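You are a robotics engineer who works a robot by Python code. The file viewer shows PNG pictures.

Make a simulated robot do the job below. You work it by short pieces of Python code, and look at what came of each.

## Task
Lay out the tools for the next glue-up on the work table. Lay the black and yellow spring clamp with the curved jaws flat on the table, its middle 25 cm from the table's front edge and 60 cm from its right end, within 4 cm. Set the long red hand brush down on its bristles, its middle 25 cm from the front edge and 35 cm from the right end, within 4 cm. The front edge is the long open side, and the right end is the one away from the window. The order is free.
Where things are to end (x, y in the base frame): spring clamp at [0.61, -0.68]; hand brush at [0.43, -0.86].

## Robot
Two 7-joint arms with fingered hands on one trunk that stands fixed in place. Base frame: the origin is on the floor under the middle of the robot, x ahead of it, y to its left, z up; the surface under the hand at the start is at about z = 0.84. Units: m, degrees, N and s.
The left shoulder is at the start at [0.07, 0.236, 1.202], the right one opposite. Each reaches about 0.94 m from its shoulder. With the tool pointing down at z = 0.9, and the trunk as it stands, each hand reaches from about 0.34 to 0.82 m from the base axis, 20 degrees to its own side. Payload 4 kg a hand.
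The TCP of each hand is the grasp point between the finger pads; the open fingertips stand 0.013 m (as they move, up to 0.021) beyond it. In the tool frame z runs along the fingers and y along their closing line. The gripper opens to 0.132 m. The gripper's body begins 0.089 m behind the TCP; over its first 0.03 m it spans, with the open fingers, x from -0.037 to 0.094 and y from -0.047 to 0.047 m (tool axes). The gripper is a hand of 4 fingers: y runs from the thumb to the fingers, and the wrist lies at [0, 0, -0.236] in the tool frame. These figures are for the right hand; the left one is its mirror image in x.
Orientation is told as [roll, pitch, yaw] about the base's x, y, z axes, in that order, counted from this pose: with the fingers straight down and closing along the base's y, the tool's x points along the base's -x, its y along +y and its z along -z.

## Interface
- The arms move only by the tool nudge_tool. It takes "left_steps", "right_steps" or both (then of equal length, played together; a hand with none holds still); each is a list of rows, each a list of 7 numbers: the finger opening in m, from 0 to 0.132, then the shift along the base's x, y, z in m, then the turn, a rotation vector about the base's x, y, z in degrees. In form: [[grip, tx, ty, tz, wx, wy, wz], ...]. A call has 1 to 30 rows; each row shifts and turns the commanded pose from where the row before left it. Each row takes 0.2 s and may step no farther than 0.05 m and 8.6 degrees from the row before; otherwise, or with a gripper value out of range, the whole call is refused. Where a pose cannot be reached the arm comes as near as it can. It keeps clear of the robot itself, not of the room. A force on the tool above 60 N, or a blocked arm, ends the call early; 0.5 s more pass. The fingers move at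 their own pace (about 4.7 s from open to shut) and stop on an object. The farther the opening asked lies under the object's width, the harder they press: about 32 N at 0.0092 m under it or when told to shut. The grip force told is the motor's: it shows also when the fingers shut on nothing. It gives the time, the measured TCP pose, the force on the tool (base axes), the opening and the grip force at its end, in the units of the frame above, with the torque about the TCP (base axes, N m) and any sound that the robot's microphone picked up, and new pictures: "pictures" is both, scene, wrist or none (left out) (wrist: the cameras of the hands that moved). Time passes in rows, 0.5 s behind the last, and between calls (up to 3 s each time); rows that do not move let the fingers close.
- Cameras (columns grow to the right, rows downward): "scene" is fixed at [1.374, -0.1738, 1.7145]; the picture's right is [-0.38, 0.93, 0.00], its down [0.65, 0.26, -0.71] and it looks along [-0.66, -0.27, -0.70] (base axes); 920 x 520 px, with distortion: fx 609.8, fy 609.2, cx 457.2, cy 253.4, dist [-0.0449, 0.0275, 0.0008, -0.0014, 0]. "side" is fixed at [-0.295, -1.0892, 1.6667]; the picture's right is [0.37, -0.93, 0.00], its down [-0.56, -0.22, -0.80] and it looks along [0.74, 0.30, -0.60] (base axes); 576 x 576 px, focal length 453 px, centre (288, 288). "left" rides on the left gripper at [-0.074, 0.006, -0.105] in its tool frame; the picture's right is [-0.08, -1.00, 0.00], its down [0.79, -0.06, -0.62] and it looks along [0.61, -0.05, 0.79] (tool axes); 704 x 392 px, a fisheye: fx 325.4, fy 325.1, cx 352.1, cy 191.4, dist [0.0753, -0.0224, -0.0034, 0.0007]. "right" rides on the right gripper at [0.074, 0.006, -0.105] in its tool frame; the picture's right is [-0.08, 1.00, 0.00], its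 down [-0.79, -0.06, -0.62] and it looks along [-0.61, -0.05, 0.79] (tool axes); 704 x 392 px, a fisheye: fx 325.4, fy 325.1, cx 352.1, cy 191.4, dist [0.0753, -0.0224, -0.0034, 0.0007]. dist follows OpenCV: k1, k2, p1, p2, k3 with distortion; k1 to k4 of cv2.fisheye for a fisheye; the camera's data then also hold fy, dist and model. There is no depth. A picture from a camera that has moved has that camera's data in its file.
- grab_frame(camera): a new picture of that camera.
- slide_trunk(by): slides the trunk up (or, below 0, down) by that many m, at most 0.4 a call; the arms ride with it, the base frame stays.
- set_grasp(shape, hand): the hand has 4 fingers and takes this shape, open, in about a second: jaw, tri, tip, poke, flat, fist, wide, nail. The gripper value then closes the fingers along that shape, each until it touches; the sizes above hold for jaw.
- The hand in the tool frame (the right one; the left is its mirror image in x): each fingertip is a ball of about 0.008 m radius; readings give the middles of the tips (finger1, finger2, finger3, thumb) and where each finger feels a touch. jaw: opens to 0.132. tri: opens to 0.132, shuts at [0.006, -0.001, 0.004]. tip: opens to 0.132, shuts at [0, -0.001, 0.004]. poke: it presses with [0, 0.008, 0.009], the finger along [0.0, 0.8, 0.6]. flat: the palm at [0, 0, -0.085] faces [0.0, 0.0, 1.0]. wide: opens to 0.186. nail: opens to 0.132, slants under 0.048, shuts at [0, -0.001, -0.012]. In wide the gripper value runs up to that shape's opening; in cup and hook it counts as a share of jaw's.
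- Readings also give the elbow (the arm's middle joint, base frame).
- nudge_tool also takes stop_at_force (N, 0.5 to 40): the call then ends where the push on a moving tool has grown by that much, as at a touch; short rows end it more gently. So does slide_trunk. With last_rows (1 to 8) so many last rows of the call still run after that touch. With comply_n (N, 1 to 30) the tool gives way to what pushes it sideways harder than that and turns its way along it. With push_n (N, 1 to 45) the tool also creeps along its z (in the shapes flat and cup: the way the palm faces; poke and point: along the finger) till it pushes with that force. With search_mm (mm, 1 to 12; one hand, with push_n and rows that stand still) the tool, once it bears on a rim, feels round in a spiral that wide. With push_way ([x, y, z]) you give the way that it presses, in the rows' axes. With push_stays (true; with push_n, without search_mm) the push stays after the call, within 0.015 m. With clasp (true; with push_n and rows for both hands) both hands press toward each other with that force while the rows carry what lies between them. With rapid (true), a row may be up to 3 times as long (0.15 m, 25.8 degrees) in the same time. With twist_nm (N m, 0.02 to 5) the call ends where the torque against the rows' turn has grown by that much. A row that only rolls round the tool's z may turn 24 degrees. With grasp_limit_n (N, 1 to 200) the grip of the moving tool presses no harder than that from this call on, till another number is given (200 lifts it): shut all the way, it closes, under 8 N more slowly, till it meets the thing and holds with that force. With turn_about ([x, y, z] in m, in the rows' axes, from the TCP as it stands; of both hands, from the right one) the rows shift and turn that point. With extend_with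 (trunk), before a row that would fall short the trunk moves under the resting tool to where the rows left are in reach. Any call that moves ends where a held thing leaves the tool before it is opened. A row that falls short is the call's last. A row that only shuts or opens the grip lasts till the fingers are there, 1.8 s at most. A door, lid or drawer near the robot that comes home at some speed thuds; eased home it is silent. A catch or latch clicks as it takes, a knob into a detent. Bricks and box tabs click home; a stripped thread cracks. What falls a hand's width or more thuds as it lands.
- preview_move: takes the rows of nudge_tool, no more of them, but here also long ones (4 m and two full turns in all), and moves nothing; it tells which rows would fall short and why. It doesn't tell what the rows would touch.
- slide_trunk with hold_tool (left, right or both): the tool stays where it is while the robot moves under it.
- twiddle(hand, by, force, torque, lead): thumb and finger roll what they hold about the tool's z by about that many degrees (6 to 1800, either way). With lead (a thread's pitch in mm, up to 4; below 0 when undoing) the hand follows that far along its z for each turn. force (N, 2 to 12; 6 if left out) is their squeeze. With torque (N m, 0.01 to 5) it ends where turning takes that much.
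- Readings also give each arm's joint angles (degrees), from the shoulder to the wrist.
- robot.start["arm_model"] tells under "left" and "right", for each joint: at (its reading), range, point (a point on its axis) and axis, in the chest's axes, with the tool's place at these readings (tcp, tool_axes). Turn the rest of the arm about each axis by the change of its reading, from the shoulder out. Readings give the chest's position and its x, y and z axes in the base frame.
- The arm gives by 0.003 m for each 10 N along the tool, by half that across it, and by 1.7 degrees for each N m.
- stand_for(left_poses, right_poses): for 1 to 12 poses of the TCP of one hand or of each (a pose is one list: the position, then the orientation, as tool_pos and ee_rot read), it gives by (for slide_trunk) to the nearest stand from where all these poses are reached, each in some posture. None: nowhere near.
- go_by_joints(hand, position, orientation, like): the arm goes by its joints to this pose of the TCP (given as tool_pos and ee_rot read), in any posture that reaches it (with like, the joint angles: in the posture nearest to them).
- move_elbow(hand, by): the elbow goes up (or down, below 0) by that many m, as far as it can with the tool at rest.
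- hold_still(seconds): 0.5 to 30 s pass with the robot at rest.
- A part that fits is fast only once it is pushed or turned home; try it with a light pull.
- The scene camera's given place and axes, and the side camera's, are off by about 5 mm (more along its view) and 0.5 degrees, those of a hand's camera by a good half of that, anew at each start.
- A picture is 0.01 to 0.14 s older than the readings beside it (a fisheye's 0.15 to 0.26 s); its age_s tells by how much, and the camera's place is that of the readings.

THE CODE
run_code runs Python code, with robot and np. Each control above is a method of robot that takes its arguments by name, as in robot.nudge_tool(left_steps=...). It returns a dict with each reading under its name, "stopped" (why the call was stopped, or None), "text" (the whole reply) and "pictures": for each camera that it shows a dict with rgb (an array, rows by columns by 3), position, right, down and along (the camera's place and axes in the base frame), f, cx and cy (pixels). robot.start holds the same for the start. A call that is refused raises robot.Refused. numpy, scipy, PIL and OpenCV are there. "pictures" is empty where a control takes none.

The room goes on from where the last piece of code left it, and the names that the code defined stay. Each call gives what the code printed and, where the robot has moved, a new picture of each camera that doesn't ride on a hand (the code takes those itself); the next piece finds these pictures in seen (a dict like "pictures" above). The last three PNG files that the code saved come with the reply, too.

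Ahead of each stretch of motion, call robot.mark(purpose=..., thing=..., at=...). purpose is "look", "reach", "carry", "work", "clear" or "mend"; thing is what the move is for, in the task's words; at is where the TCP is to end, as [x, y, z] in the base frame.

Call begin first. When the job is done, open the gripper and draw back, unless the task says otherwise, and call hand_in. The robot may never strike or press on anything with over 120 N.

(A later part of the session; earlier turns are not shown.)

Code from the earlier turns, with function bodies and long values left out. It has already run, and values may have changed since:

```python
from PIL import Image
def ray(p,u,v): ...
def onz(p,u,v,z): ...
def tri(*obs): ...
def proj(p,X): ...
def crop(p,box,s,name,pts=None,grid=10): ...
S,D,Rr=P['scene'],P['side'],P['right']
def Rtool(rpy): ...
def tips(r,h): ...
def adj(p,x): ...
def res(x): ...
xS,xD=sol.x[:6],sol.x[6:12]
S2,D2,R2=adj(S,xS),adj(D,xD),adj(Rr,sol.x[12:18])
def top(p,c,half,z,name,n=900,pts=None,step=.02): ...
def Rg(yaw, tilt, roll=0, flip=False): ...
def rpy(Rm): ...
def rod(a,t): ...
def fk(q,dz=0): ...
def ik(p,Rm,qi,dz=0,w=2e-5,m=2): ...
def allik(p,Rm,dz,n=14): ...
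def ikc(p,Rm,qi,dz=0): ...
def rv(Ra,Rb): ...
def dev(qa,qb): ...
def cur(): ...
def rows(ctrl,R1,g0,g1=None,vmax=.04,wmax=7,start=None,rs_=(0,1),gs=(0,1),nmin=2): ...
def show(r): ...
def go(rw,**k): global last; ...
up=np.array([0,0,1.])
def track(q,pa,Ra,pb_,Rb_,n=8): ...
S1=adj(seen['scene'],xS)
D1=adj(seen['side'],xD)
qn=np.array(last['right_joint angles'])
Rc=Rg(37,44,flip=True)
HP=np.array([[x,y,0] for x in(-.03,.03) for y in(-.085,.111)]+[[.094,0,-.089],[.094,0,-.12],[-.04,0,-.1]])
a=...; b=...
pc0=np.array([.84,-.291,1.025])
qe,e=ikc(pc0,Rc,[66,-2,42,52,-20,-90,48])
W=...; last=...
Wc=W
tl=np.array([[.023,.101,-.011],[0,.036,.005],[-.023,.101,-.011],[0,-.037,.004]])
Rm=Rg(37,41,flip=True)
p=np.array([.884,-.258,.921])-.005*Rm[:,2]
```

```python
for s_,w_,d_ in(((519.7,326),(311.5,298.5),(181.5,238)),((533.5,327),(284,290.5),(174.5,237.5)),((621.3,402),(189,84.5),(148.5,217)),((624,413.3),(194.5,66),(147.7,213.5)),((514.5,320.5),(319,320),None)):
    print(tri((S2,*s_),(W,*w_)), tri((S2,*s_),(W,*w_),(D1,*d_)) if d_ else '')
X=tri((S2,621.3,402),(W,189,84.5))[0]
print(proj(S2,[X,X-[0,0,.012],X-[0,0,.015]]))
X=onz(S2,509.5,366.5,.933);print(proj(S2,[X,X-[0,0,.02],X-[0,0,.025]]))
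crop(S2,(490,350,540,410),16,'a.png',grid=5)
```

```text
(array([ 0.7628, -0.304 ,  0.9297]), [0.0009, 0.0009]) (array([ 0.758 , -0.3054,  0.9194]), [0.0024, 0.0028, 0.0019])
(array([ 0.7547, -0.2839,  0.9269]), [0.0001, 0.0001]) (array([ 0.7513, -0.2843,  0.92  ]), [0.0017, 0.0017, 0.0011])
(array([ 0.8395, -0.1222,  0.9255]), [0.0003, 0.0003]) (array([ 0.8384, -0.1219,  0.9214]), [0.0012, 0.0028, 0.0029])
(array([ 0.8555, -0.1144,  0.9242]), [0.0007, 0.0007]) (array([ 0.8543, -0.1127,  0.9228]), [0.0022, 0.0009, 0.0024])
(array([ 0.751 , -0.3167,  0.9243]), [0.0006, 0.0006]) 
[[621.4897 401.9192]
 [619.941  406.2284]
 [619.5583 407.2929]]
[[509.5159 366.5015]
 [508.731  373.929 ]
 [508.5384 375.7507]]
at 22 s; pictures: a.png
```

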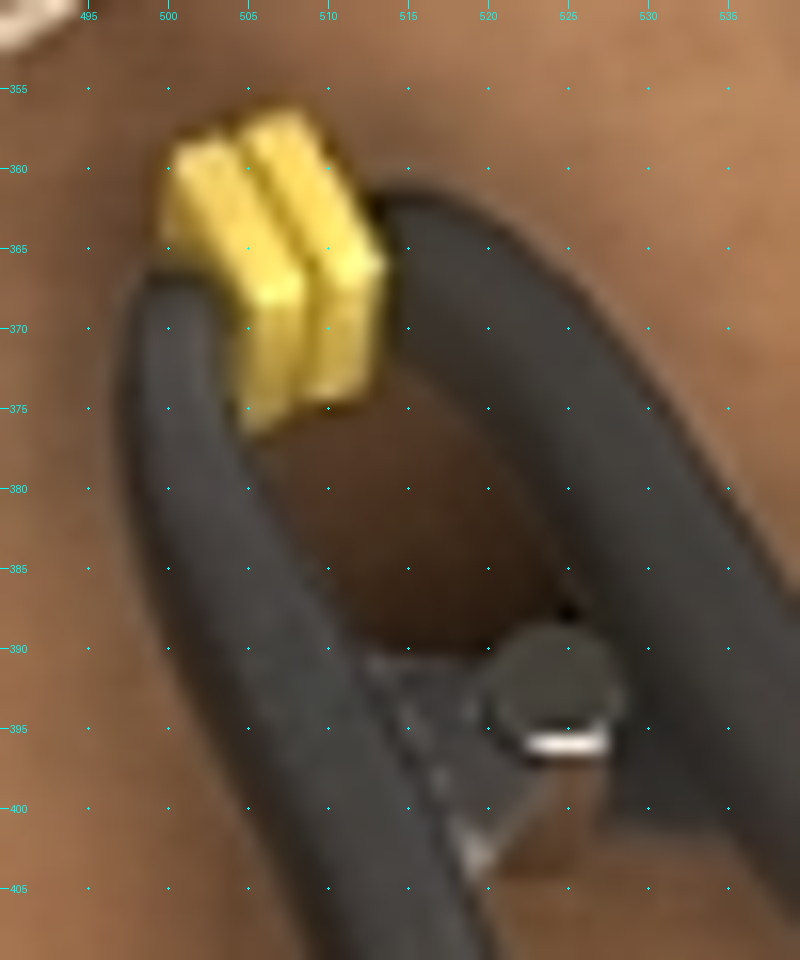

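```python
Rc1=Rg(37,41,-1.5,flip=True);gc=np.array([.885,-.2572,.9203])-.0045*Rc1[:,2]
print(gc+tl@Rc1.T)
rw=rows([gc+.05*up,gc+.012*up],Rc1,.085,start=(pc0,Rc),vmax=.022)
rw2=[[.078,0,0,-.004,0,0,0]]*3
pv=robot.preview_move(right_steps=rw+rw2)['text'];print(len(rw),pv)
if pv.startswith('every'):
    r=go(rw)
    if not r['stopped']:
        r=go(rw2,stop_at_force=4)
    print(tips(last,'right'))
    W=robot.grab_frame(camera='right')['pictures']['right']
    crop(W,(150,0,650,392),2,'a.png',grid=20)
    S1=adj(robot.grab_frame(camera='scene')['pictures']['scene'],xS)
    crop(S1,(420,320,600,470),6,'b.png',pts=tips(last,'right'))
```

```text
[[ 0.9511 -0.3329  0.9497]
 [ 0.9069 -0.2858  0.9209]
 [ 0.9238 -0.3545  0.9196]
 [ 0.8625 -0.2279  0.9197]]
8 every row is in reach
right fingertips at the last pose, as now bent (base frame): [[0.951, -0.332, 0.949], [0.93, -0.316, 0.922], [0.924, -0.354, 0.92], [0.839, -0.197, 0.919]]
time: 23.7
right_tool_pos: [0.8847, -0.261, 0.9378]
right_ee_rot: [2.6, 41.3, -141.3]
right_force: [-1.4, 0.9, 4.4]
right_ft_torque: [-0.18, -0.12, -0.05]
right_grip_width: 0.0845
right_gripper_force: 0.1
right_shape: tip
right_fingertips: [[0.0222, 0.1019, -0.011], [0.0004, 0.0502, 0.0043], [-0.0228, 0.0995, -0.0095], [-0.0006, -0.0514, 0.0033]]
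right_touch: [-, [-0.0031, 0.0485, 0.0108], -, -]
right_joint angles: [68.8, 2.5, 32.3, 30.9, -13.6, -70.5, 44.3]
right_elbow: [0.3992, -0.2634, 1.1012]
right joints allow a turn about the tool's z of: [170.0, -230.0]
trunk travel left (down, up): [-0.681, 0.259]
chest position: [0.0044, -0.0014, 1.2012]
stopped None
time: 24.8
right_tool_pos: [0.8858, -0.2616, 0.9377]
right_ee_rot: [3.1, 41.2, -141.3]
right_force: [1.2, -1.0, 3.4]
right_ft_torque: [-0.13, -0.13, -0.01]
right_grip_width: 0.0729
right_gripper_force: 7.7
right_shape: tip
right_fingertips: [[0.023, 0.0987, -0.008], [0.0001, 0.0436, 0.0048], [-0.0229, 0.0973, -0.008], [0.0001, -0.0462, 0.0042]]
right_touch: [-, [-0.003, 0.0429, 0.0111], -, -]
right_joint angles: [68.8, 2.4, 31.7, 31.1, -13.2, -70.2, 44.4]
right_elbow: [0.3992, -0.2634, 1.1012]
right joints allow a turn about the tool's z of: [170.0, -230.0]
trunk travel left (down, up): [-0.681, 0.259]
chest position: [0.0052, -0.0007, 1.2012]
stopped in row 3 (right hand): the force on the tool changed by as much as was asked; the commanded pose now lies on the row's line, as far along as the tool got
stopped stopped in row 3 (right hand): the force on the tool changed by as much as was asked; the commanded pose now lies on the row's line, as far along as the tool got
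[[ 0.9538 -0.3328  0.9629]
 [ 0.9145 -0.2947  0.9359]
 [ 0.926  -0.3533  0.9326]
 [ 0.8606 -0.223   0.9327]]
at 25 s; pictures: scene, side, a.png, b.png
```

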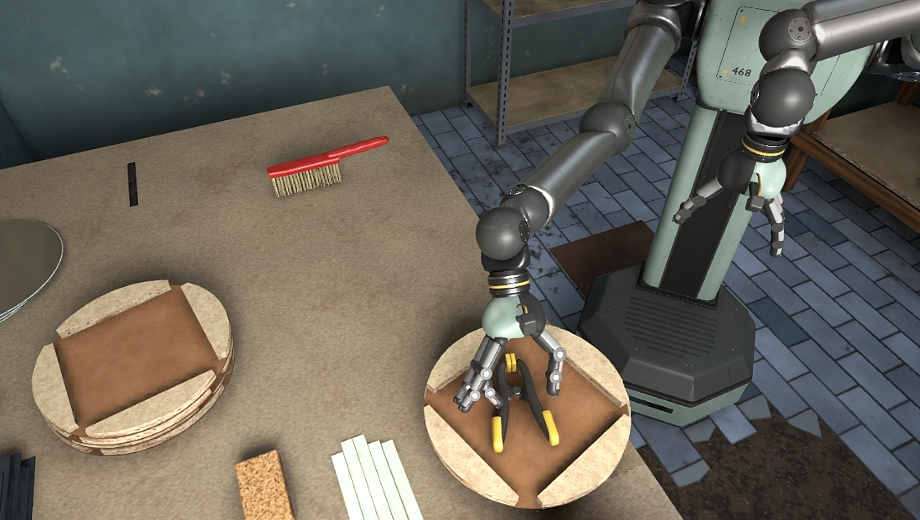

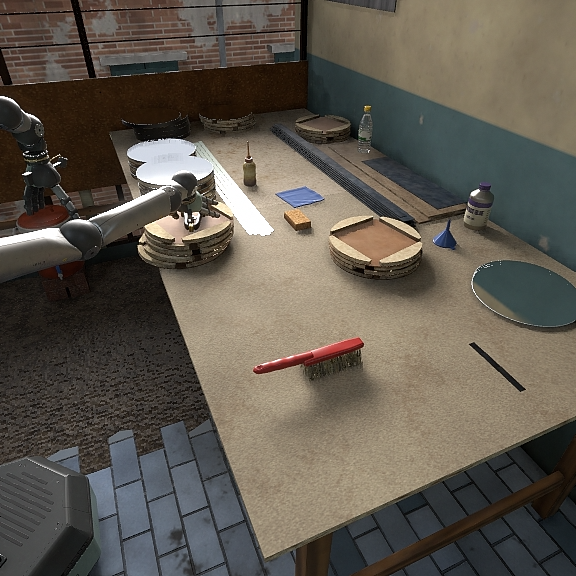

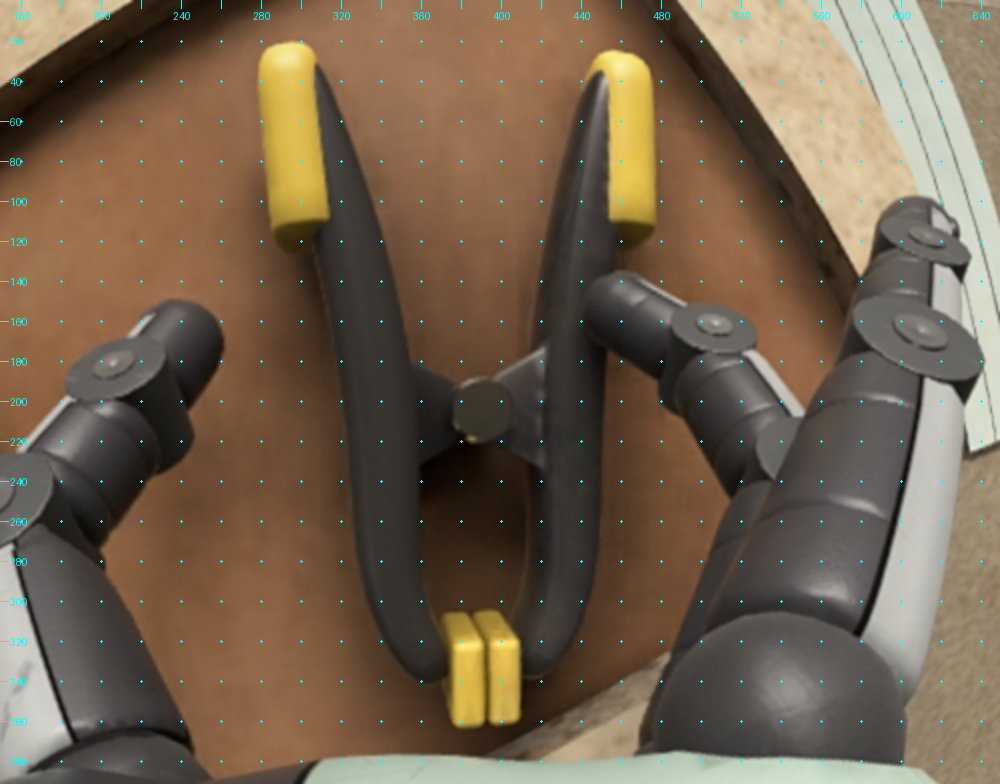

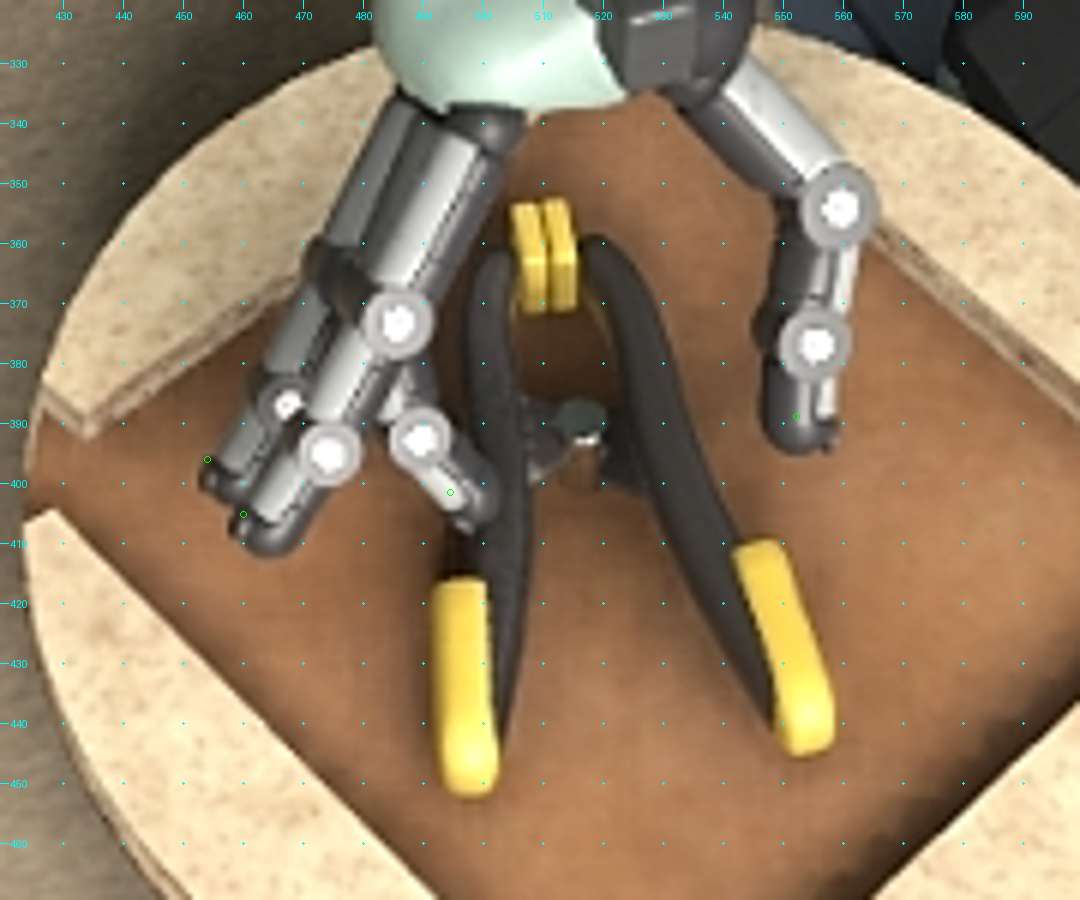

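```python
print('pivot',tri((S1,516,389),(W,390.5,203.5)))
print('pad',tri((S1,510.3,358),(W,391.5,341)))
print('hL',tri((S1,554,439),(W,293,30)),'hR',tri((S1,497.5,446),(W,461,33)))
print('yL',tri((S1,546,410.5),(W,299,109)),'yR',tri((S1,496,416.5),(W,465,109)))
Wc_=Wc
print('before hL',tri((S2,574.5,432),(Wc,285.5,39)),'hR',tri((S2,524.5,452.5),(Wc,383.5,18)))
print(W['position'],W['along'],W['age_s'])
top(W,(.885,-.275),.11,.925,'a.png',pts=tips(last,'right'))
top(S1,(.885,-.275),.11,.925,'b.png',pts=tips(last,'right'))
df=np.abs(S1['rgb'].astype(int)-S['rgb'].astype(int)).astype(np.uint8)
Image.fromarray(np.clip(df.astype(int)*3,0,255).astype(np.uint8)).save('c.png')
```

```text
pivot (array([ 0.8832, -0.2769,  0.9366]), [0.0046, 0.0046])
pad (array([ 0.8457, -0.2999,  0.9596]), [0.0065, 0.0065])
hL (array([ 0.9314, -0.1978,  0.9222]), [0.0012, 0.0012]) hR (array([ 0.974 , -0.2681,  0.9266]), [0.0006, 0.0006])
yL (array([ 0.8967, -0.2235,  0.9271]), [0.002, 0.002]) yR (array([ 0.9359, -0.286 ,  0.9347]), [0.0012, 0.0012])
before hL (array([ 0.9127, -0.1736,  0.9267]), [0.0012, 0.0012]) hR (array([ 0.9693, -0.2298,  0.9273]), [0.0011, 0.0011])
[ 0.8738 -0.2712  1.0669] [ 0.0416  0.0398 -0.9983] 0.233
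at 25 s; pictures: a.png, b.png, c.png
```

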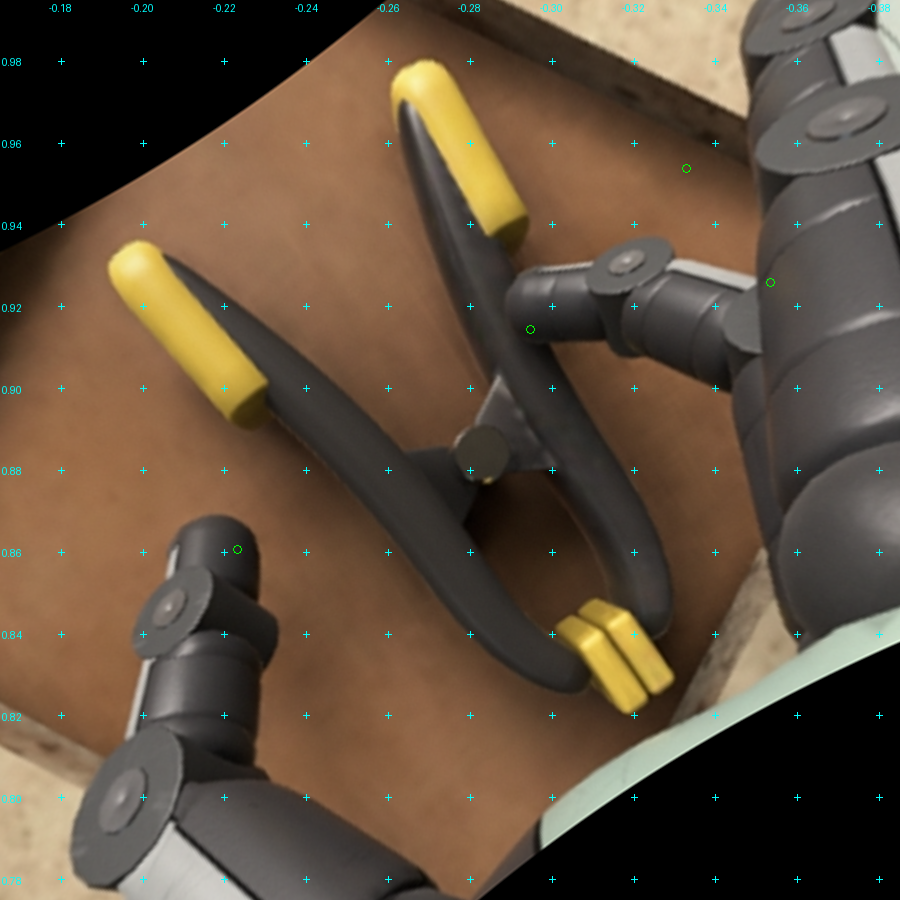

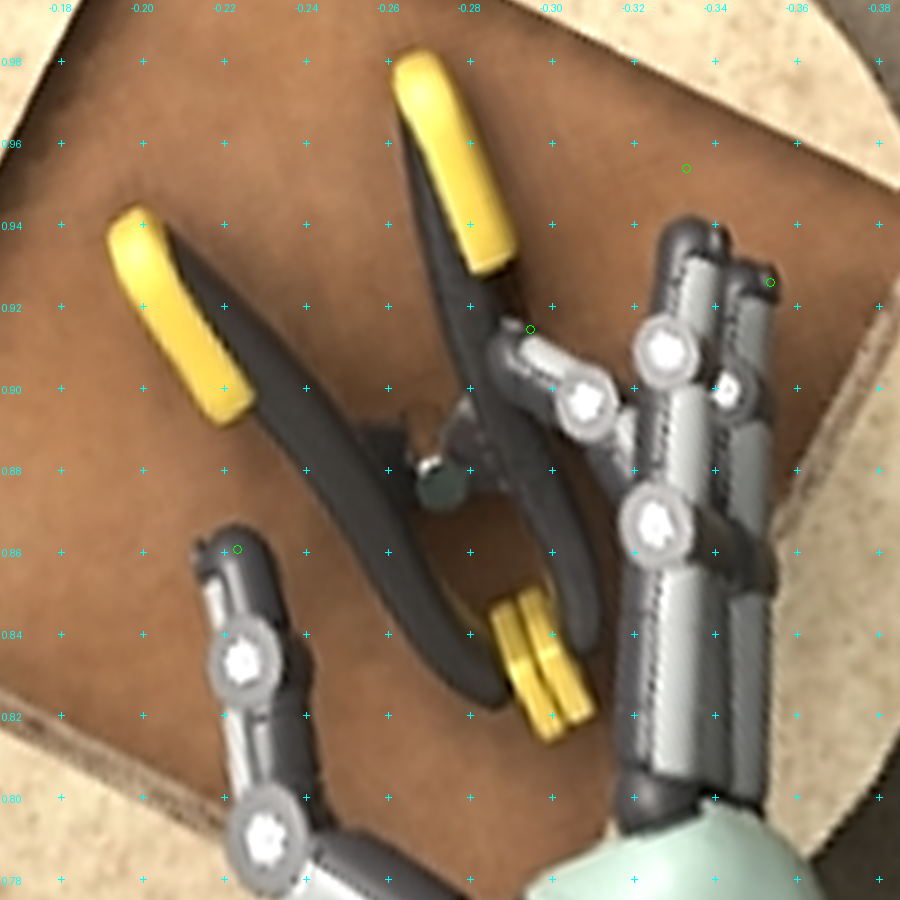

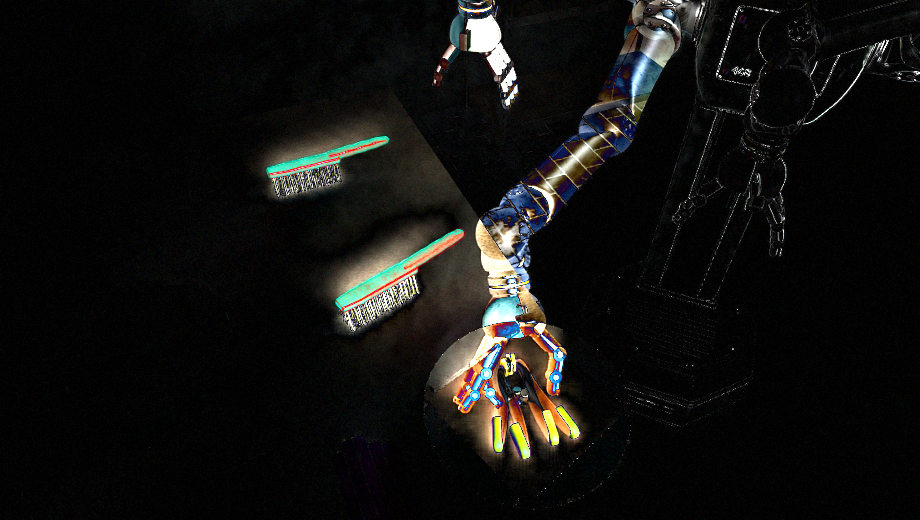

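```python
r=robot.grab_frame(camera='right');W=r['pictures']['right'];print(r['text'])
S1=adj(robot.grab_frame(camera='scene')['pictures']['scene'],xS)
print(W['position'],W['along'],W['age_s'])
top(W,(.885,-.275),.11,.925,'a.png',pts=tips(last,'right'))
top(S1,(.885,-.275),.11,.925,'b.png',pts=tips(last,'right'))
crop(W,(150,0,650,392),2,'c.png',grid=20)
```

```text
taken
[ 0.8746 -0.2705  1.0638] [ 0.0319  0.0431 -0.9986] 0.249
at 25 s; pictures: a.png, b.png, c.png
```

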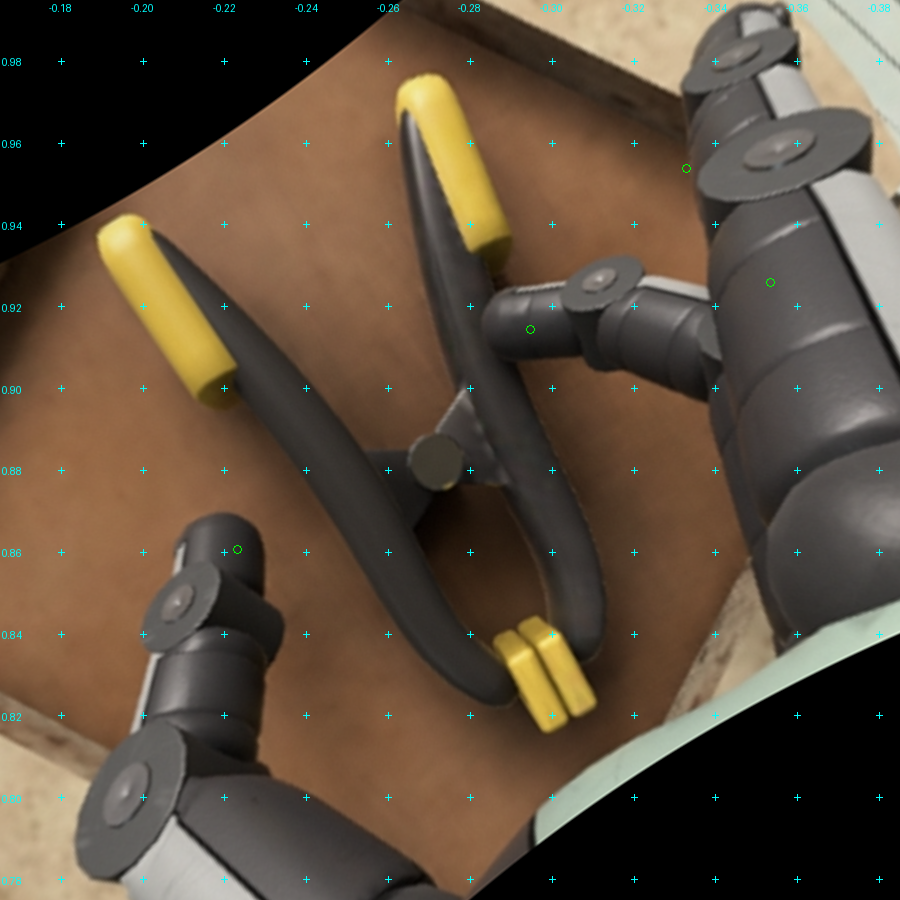

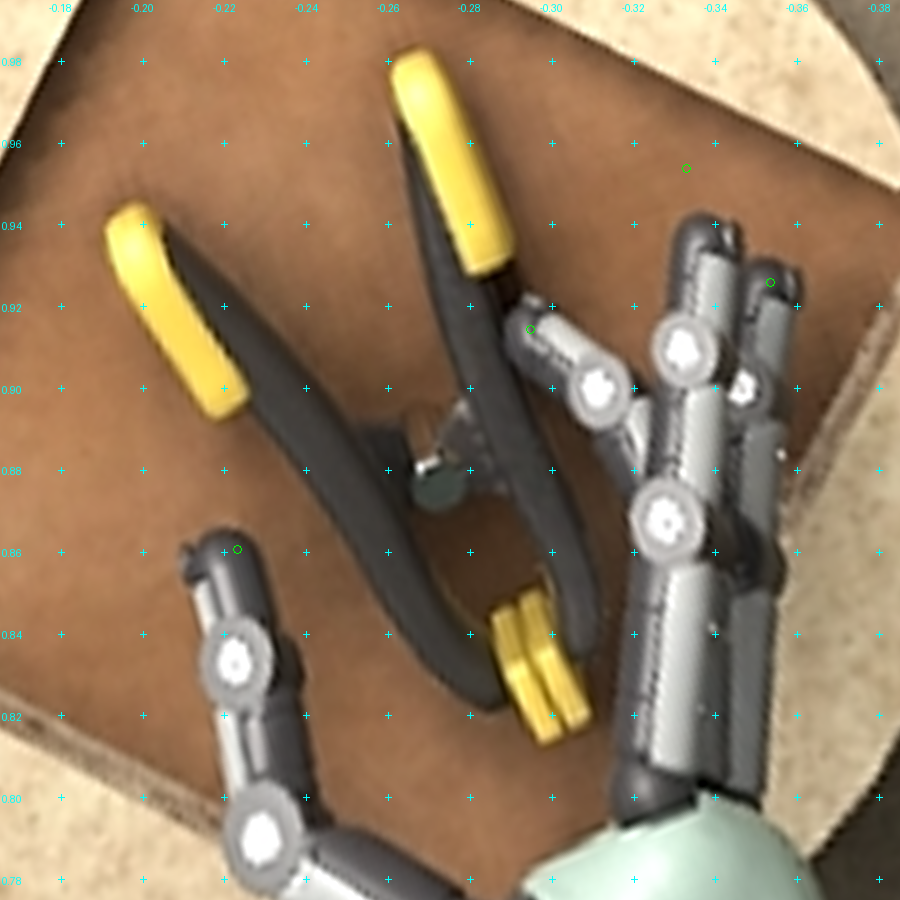

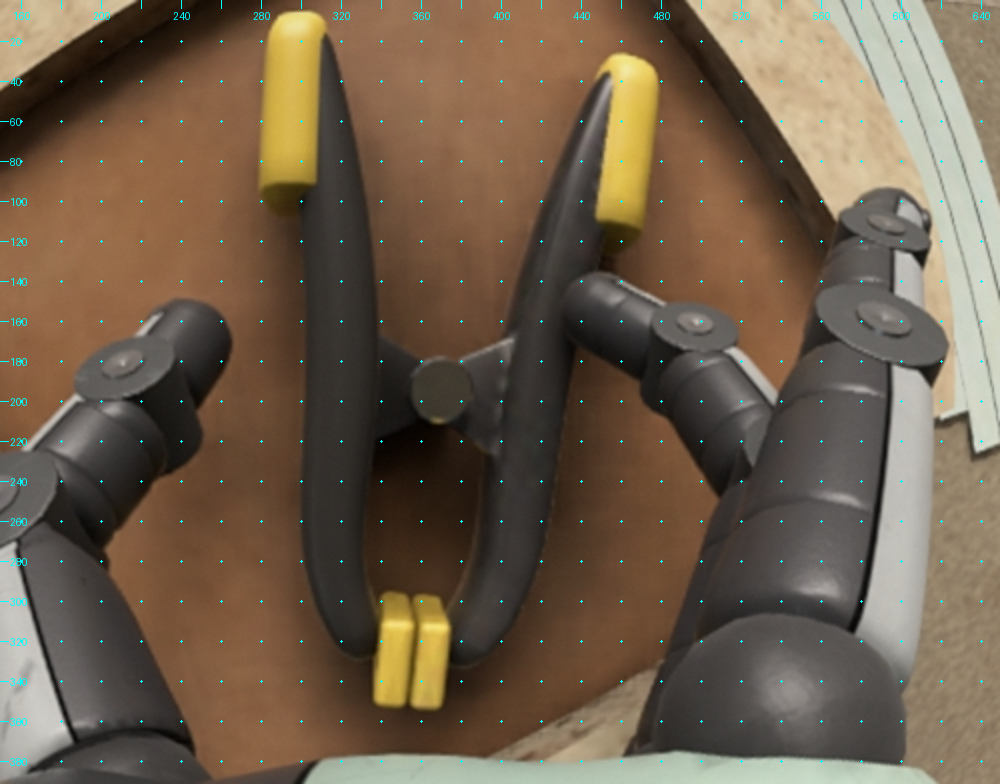

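```python
Rc2=Rg(29,39,-1.,flip=True);gc2=np.array([.886,-.2694,.9203])-.0045*Rc2[:,2]
print(gc2+tl@Rc2.T)
a=gc+.018*up;b=gc2+.018*up
rw=[[.078,0,0,.003,0,0,0]]*2+rows([b],Rc2,.082,.092,start=(a,Rc1),vmax=.004,wmax=2.2)
pv=robot.preview_move(right_steps=rw+[[.09,0,0,-.018,0,0,0]])['text'];print(len(rw),pv)
if pv.startswith('every'):
    robot.mark(purpose='mend',thing='black and yellow spring clamp',at=[float(x) for x in gc2])
    r=go(rw);print(b,rpy(Rc2));print(tips(last,'right'))
    W=robot.grab_frame(camera='right')['pictures']['right']
    top(W,(.885,-.275),.12,.925,'a.png',pts=tips(last,'right'))
    crop(W,(150,0,650,392),2,'c.png',grid=20)
```

```text
[[ 0.9418 -0.3534  0.9486]
 [ 0.9037 -0.3007  0.9205]
 [ 0.9108 -0.3712  0.9196]
 [ 0.8678 -0.2372  0.92  ]]
8 every row is in reach
right fingertips at the last pose, as now bent (base frame): [[0.942, -0.351, 0.948], [0.91, -0.311, 0.921], [0.911, -0.369, 0.92], [0.862, -0.228, 0.921]]
time: 27.3
right_tool_pos: [0.8857, -0.2705, 0.9418]
right_ee_rot: [1.2, 39.0, -150.4]
right_force: [0.4, 0.2, -0.7]
right_ft_torque: [-0.01, 0.02, -0.01]
right_grip_width: 0.0906
right_gripper_force: 0.0
right_shape: tip
right_fingertips: [[0.0238, 0.1021, -0.0119], [0.0001, 0.0534, 0.006], [-0.0229, 0.1022, -0.0129], [-0.0005, -0.0548, 0.0043]]
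right_joint angles: [66.9, 0.8, 27.8, 37.0, -7.6, -72.2, 49.5]
right_elbow: [0.3983, -0.2563, 1.0932]
right joints allow a turn about the tool's z of: [170.0, -260.0]
trunk travel left (down, up): [-0.681, 0.259]
chest position: [0.0056, -0.0004, 1.2013]
stopped None
[ 0.8835 -0.2707  0.9418] [   1.2867   38.9929 -150.1903]
[[ 0.9444 -0.3543  0.9677]
 [ 0.9149 -0.3155  0.9381]
 [ 0.9123 -0.3726  0.9391]
 [ 0.8613 -0.2214  0.9373]]
at 27 s; pictures: scene, side, a.png, c.png
```

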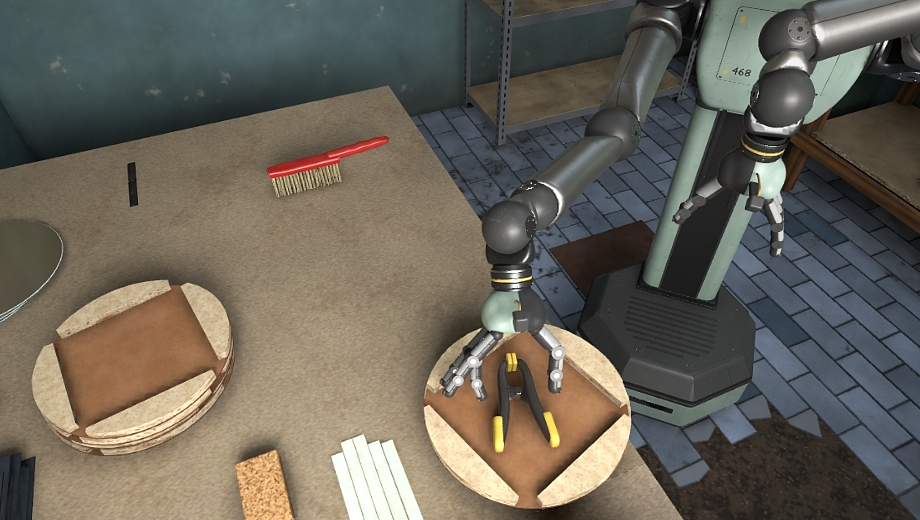

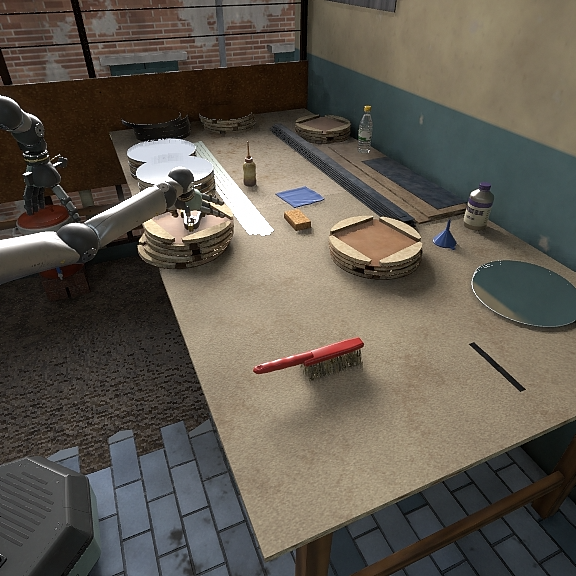

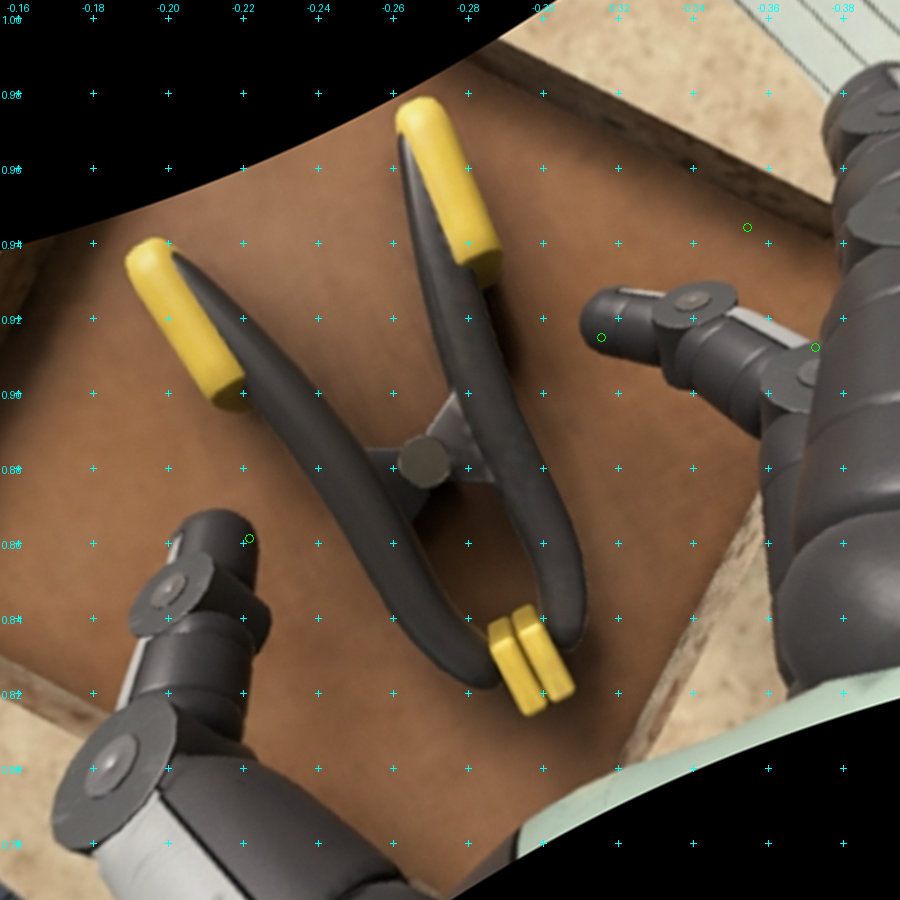

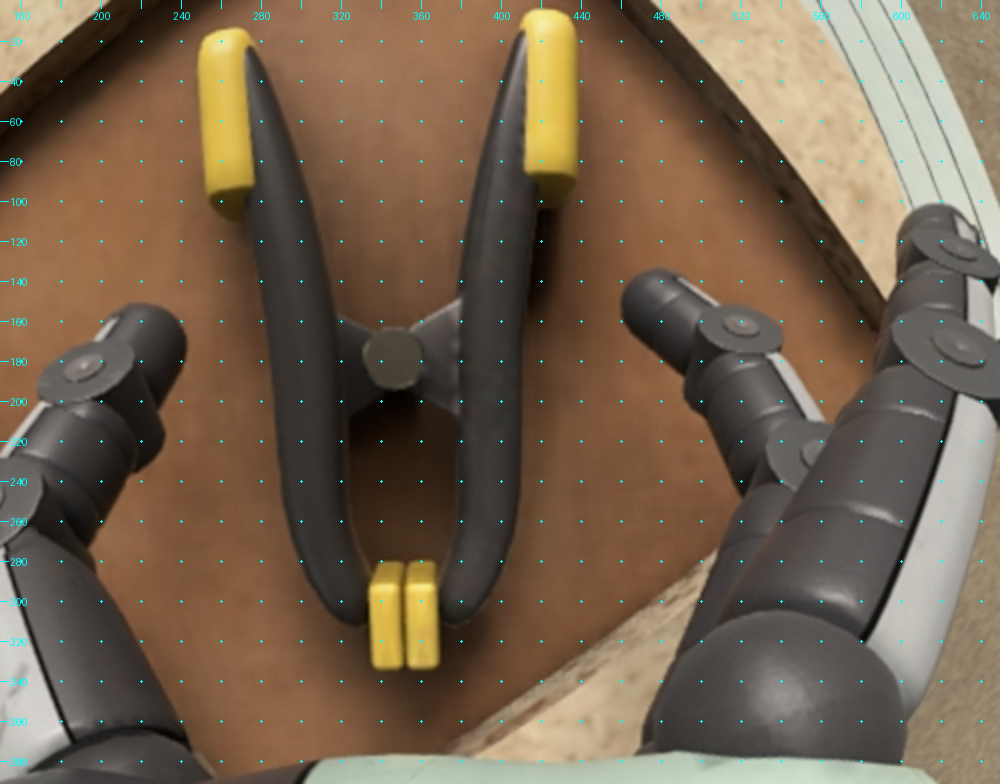

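```python
Rc3=Rg(34,40,-1.5,flip=True);gc3=np.array([.8845,-.2676,.9203])-.0045*Rc3[:,2]
print(gc3+tl@Rc3.T)
rw=rows([gc3+.01*up,gc3],Rc3,.088,.074,start=(b,Rc2),vmax=.004,wmax=2.2,rs_=(0,.55))
pv=robot.preview_move(right_steps=rw)['text'];print(len(rw),pv)
if pv.startswith('every'):
    robot.mark(purpose='reach',thing='black and yellow spring clamp',at=[float(x) for x in gc3])
    r=go(rw,stop_at_force=4);print(gc3,rpy(Rc3));print(tips(last,'right'))
    W=robot.grab_frame(camera='right')['pictures']['right']
    crop(W,(150,0,650,392),2,'c.png',grid=20)
    S1=adj(robot.grab_frame(camera='scene')['pictures']['scene'],xS)
    crop(S1,(420,320,600,470),6,'b.png',pts=tips(last,'right'))
```

```text
[[ 0.9469 -0.3464  0.9496]
 [ 0.9049 -0.2973  0.9209]
 [ 0.9181 -0.3668  0.92  ]
 [ 0.8635 -0.2371  0.9197]]
7 every row is in reach
right fingertips at the last pose, as now bent (base frame): [[0.947, -0.348, 0.952], [0.915, -0.311, 0.922], [0.918, -0.369, 0.923], [0.853, -0.222, 0.921]]
time: 29.2
right_tool_pos: [0.8838, -0.269, 0.9241]
right_ee_rot: [1.7, 40.2, -144.8]
right_force: [-0.5, 0.1, -0.5]
right_ft_torque: [0.04, 0.0, -0.02]
right_grip_width: 0.0761
right_gripper_force: 0.0
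right_shape: tip
right_fingertips: [[0.0226, 0.0987, -0.0091], [0.0005, 0.0446, 0.0045], [-0.0231, 0.1011, -0.0116], [0.0001, -0.0485, 0.004]]
right_joint angles: [67.8, 2.5, 31.2, 31.5, -11.5, -69.8, 45.3]
right_elbow: [0.4026, -0.2683, 1.0904]
right joints allow a turn about the tool's z of: [170.0, -240.0]
trunk travel left (down, up): [-0.681, 0.259]
chest position: [0.0057, -0.0005, 1.2013]
stopped None
[ 0.8821 -0.2691  0.9237] [   1.9578   39.9835 -144.7417]
[[ 0.9483 -0.3439  0.9479]
 [ 0.9116 -0.3041  0.922 ]
 [ 0.9197 -0.3669  0.9203]
 [ 0.8589 -0.2274  0.92  ]]
at 29 s; pictures: scene, side, c.png, b.png
```

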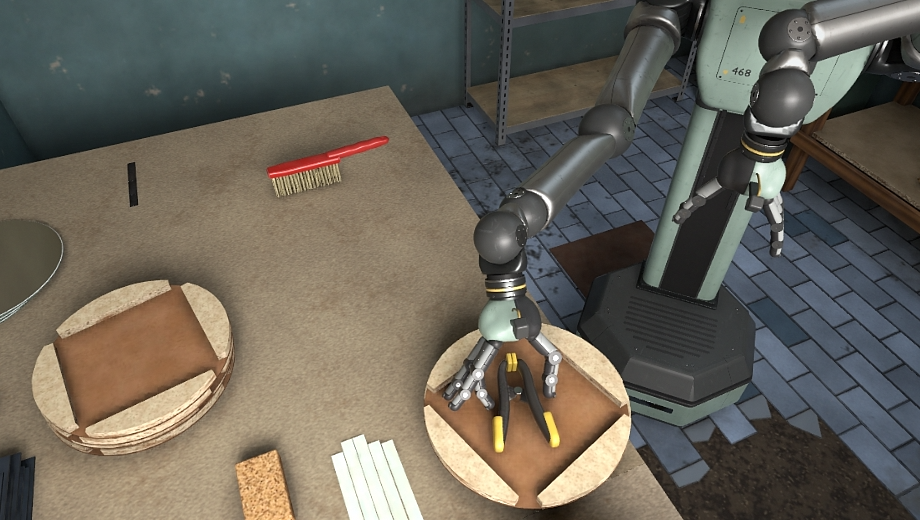

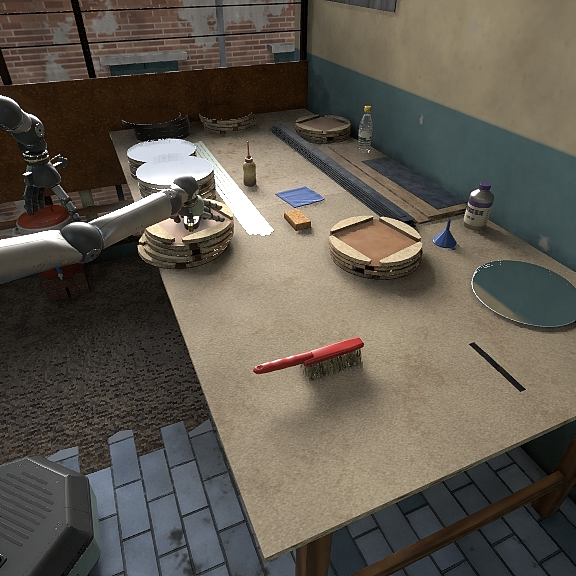

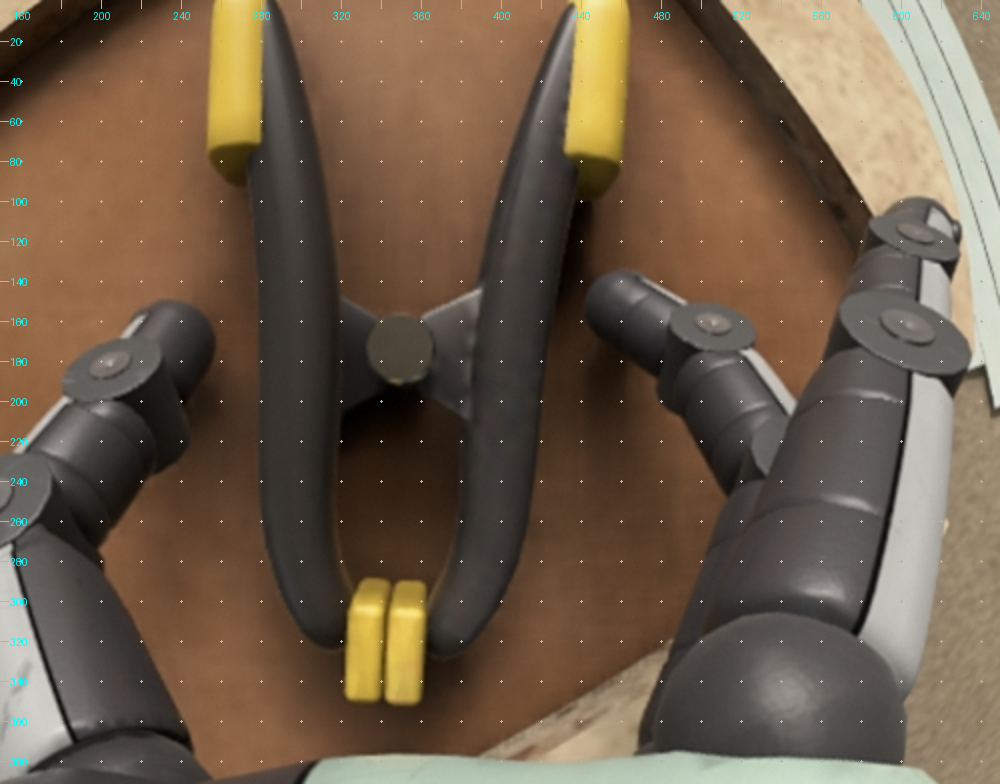

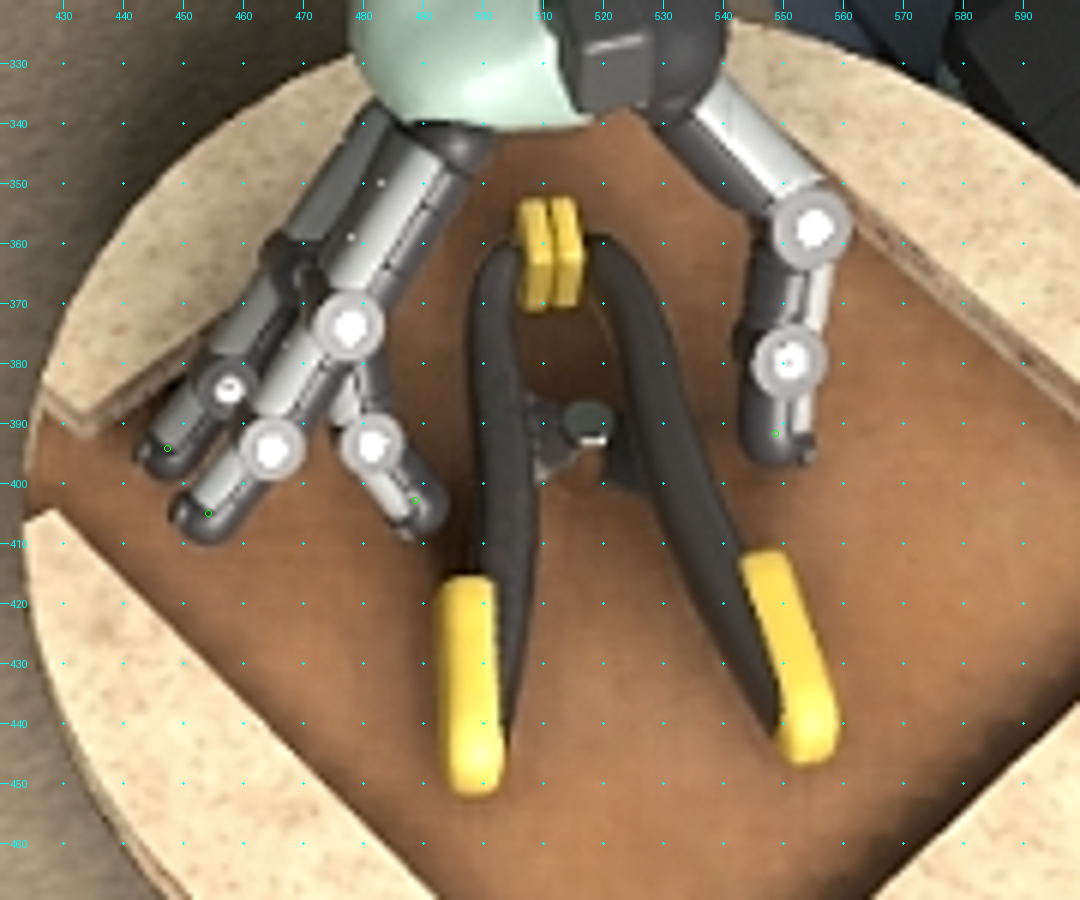

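```python
r=go([[.066,0,0,-.0015,0,0,0]]+[[.04,0,0,0,0,0,0]]*3,grasp_limit_n=15);gc4=gc3-.0015*up
print(tips(last,'right'))
W=robot.grab_frame(camera='right')['pictures']['right']
crop(W,(150,0,650,392),2,'c.png',grid=20)
S1=adj(robot.grab_frame(camera='scene')['pictures']['scene'],xS)
crop(S1,(420,320,600,470),6,'b.png',pts=tips(last,'right'))
```

```text
time: 31.1
right_tool_pos: [0.8821, -0.2699, 0.926]
right_ee_rot: [2.3, 40.2, -144.4]
right_force: [0.5, -1.1, 2.3]
right_mean force: [0.26, -0.12, 0.6]
right_ft_torque: [-0.23, -0.1, 0.01]
right_grip_width: 0.0533
right_gripper_force: 15.0
right_shape: tip
right_fingertips: [[0.0218, 0.0813, 0.0025], [0.0005, 0.0337, 0.0052], [-0.0227, 0.0888, -0.002], [0.0012, -0.0369, 0.0034]]
right_touch: [-, [0.0009, 0.0281, 0.0058], [-0.0279, 0.0885, 0.0031], [0.0003, -0.0295, 0.0029]]
right_joint angles: [67.8, 2.6, 30.9, 31.5, -11.4, -69.6, 45.3]
right_elbow: [0.4015, -0.2649, 1.0971]
right joints allow a turn about the tool's z of: [170.0, -240.0]
trunk travel left (down, up): [-0.681, 0.259]
chest position: [0.0053, -0.0005, 1.2013]
stopped None
[[ 0.9426 -0.3266  0.9407]
 [ 0.9042 -0.2958  0.9234]
 [ 0.9167 -0.3542  0.9156]
 [ 0.864  -0.2377  0.923 ]]
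at 31 s; pictures: scene, side, c.png, b.png
```

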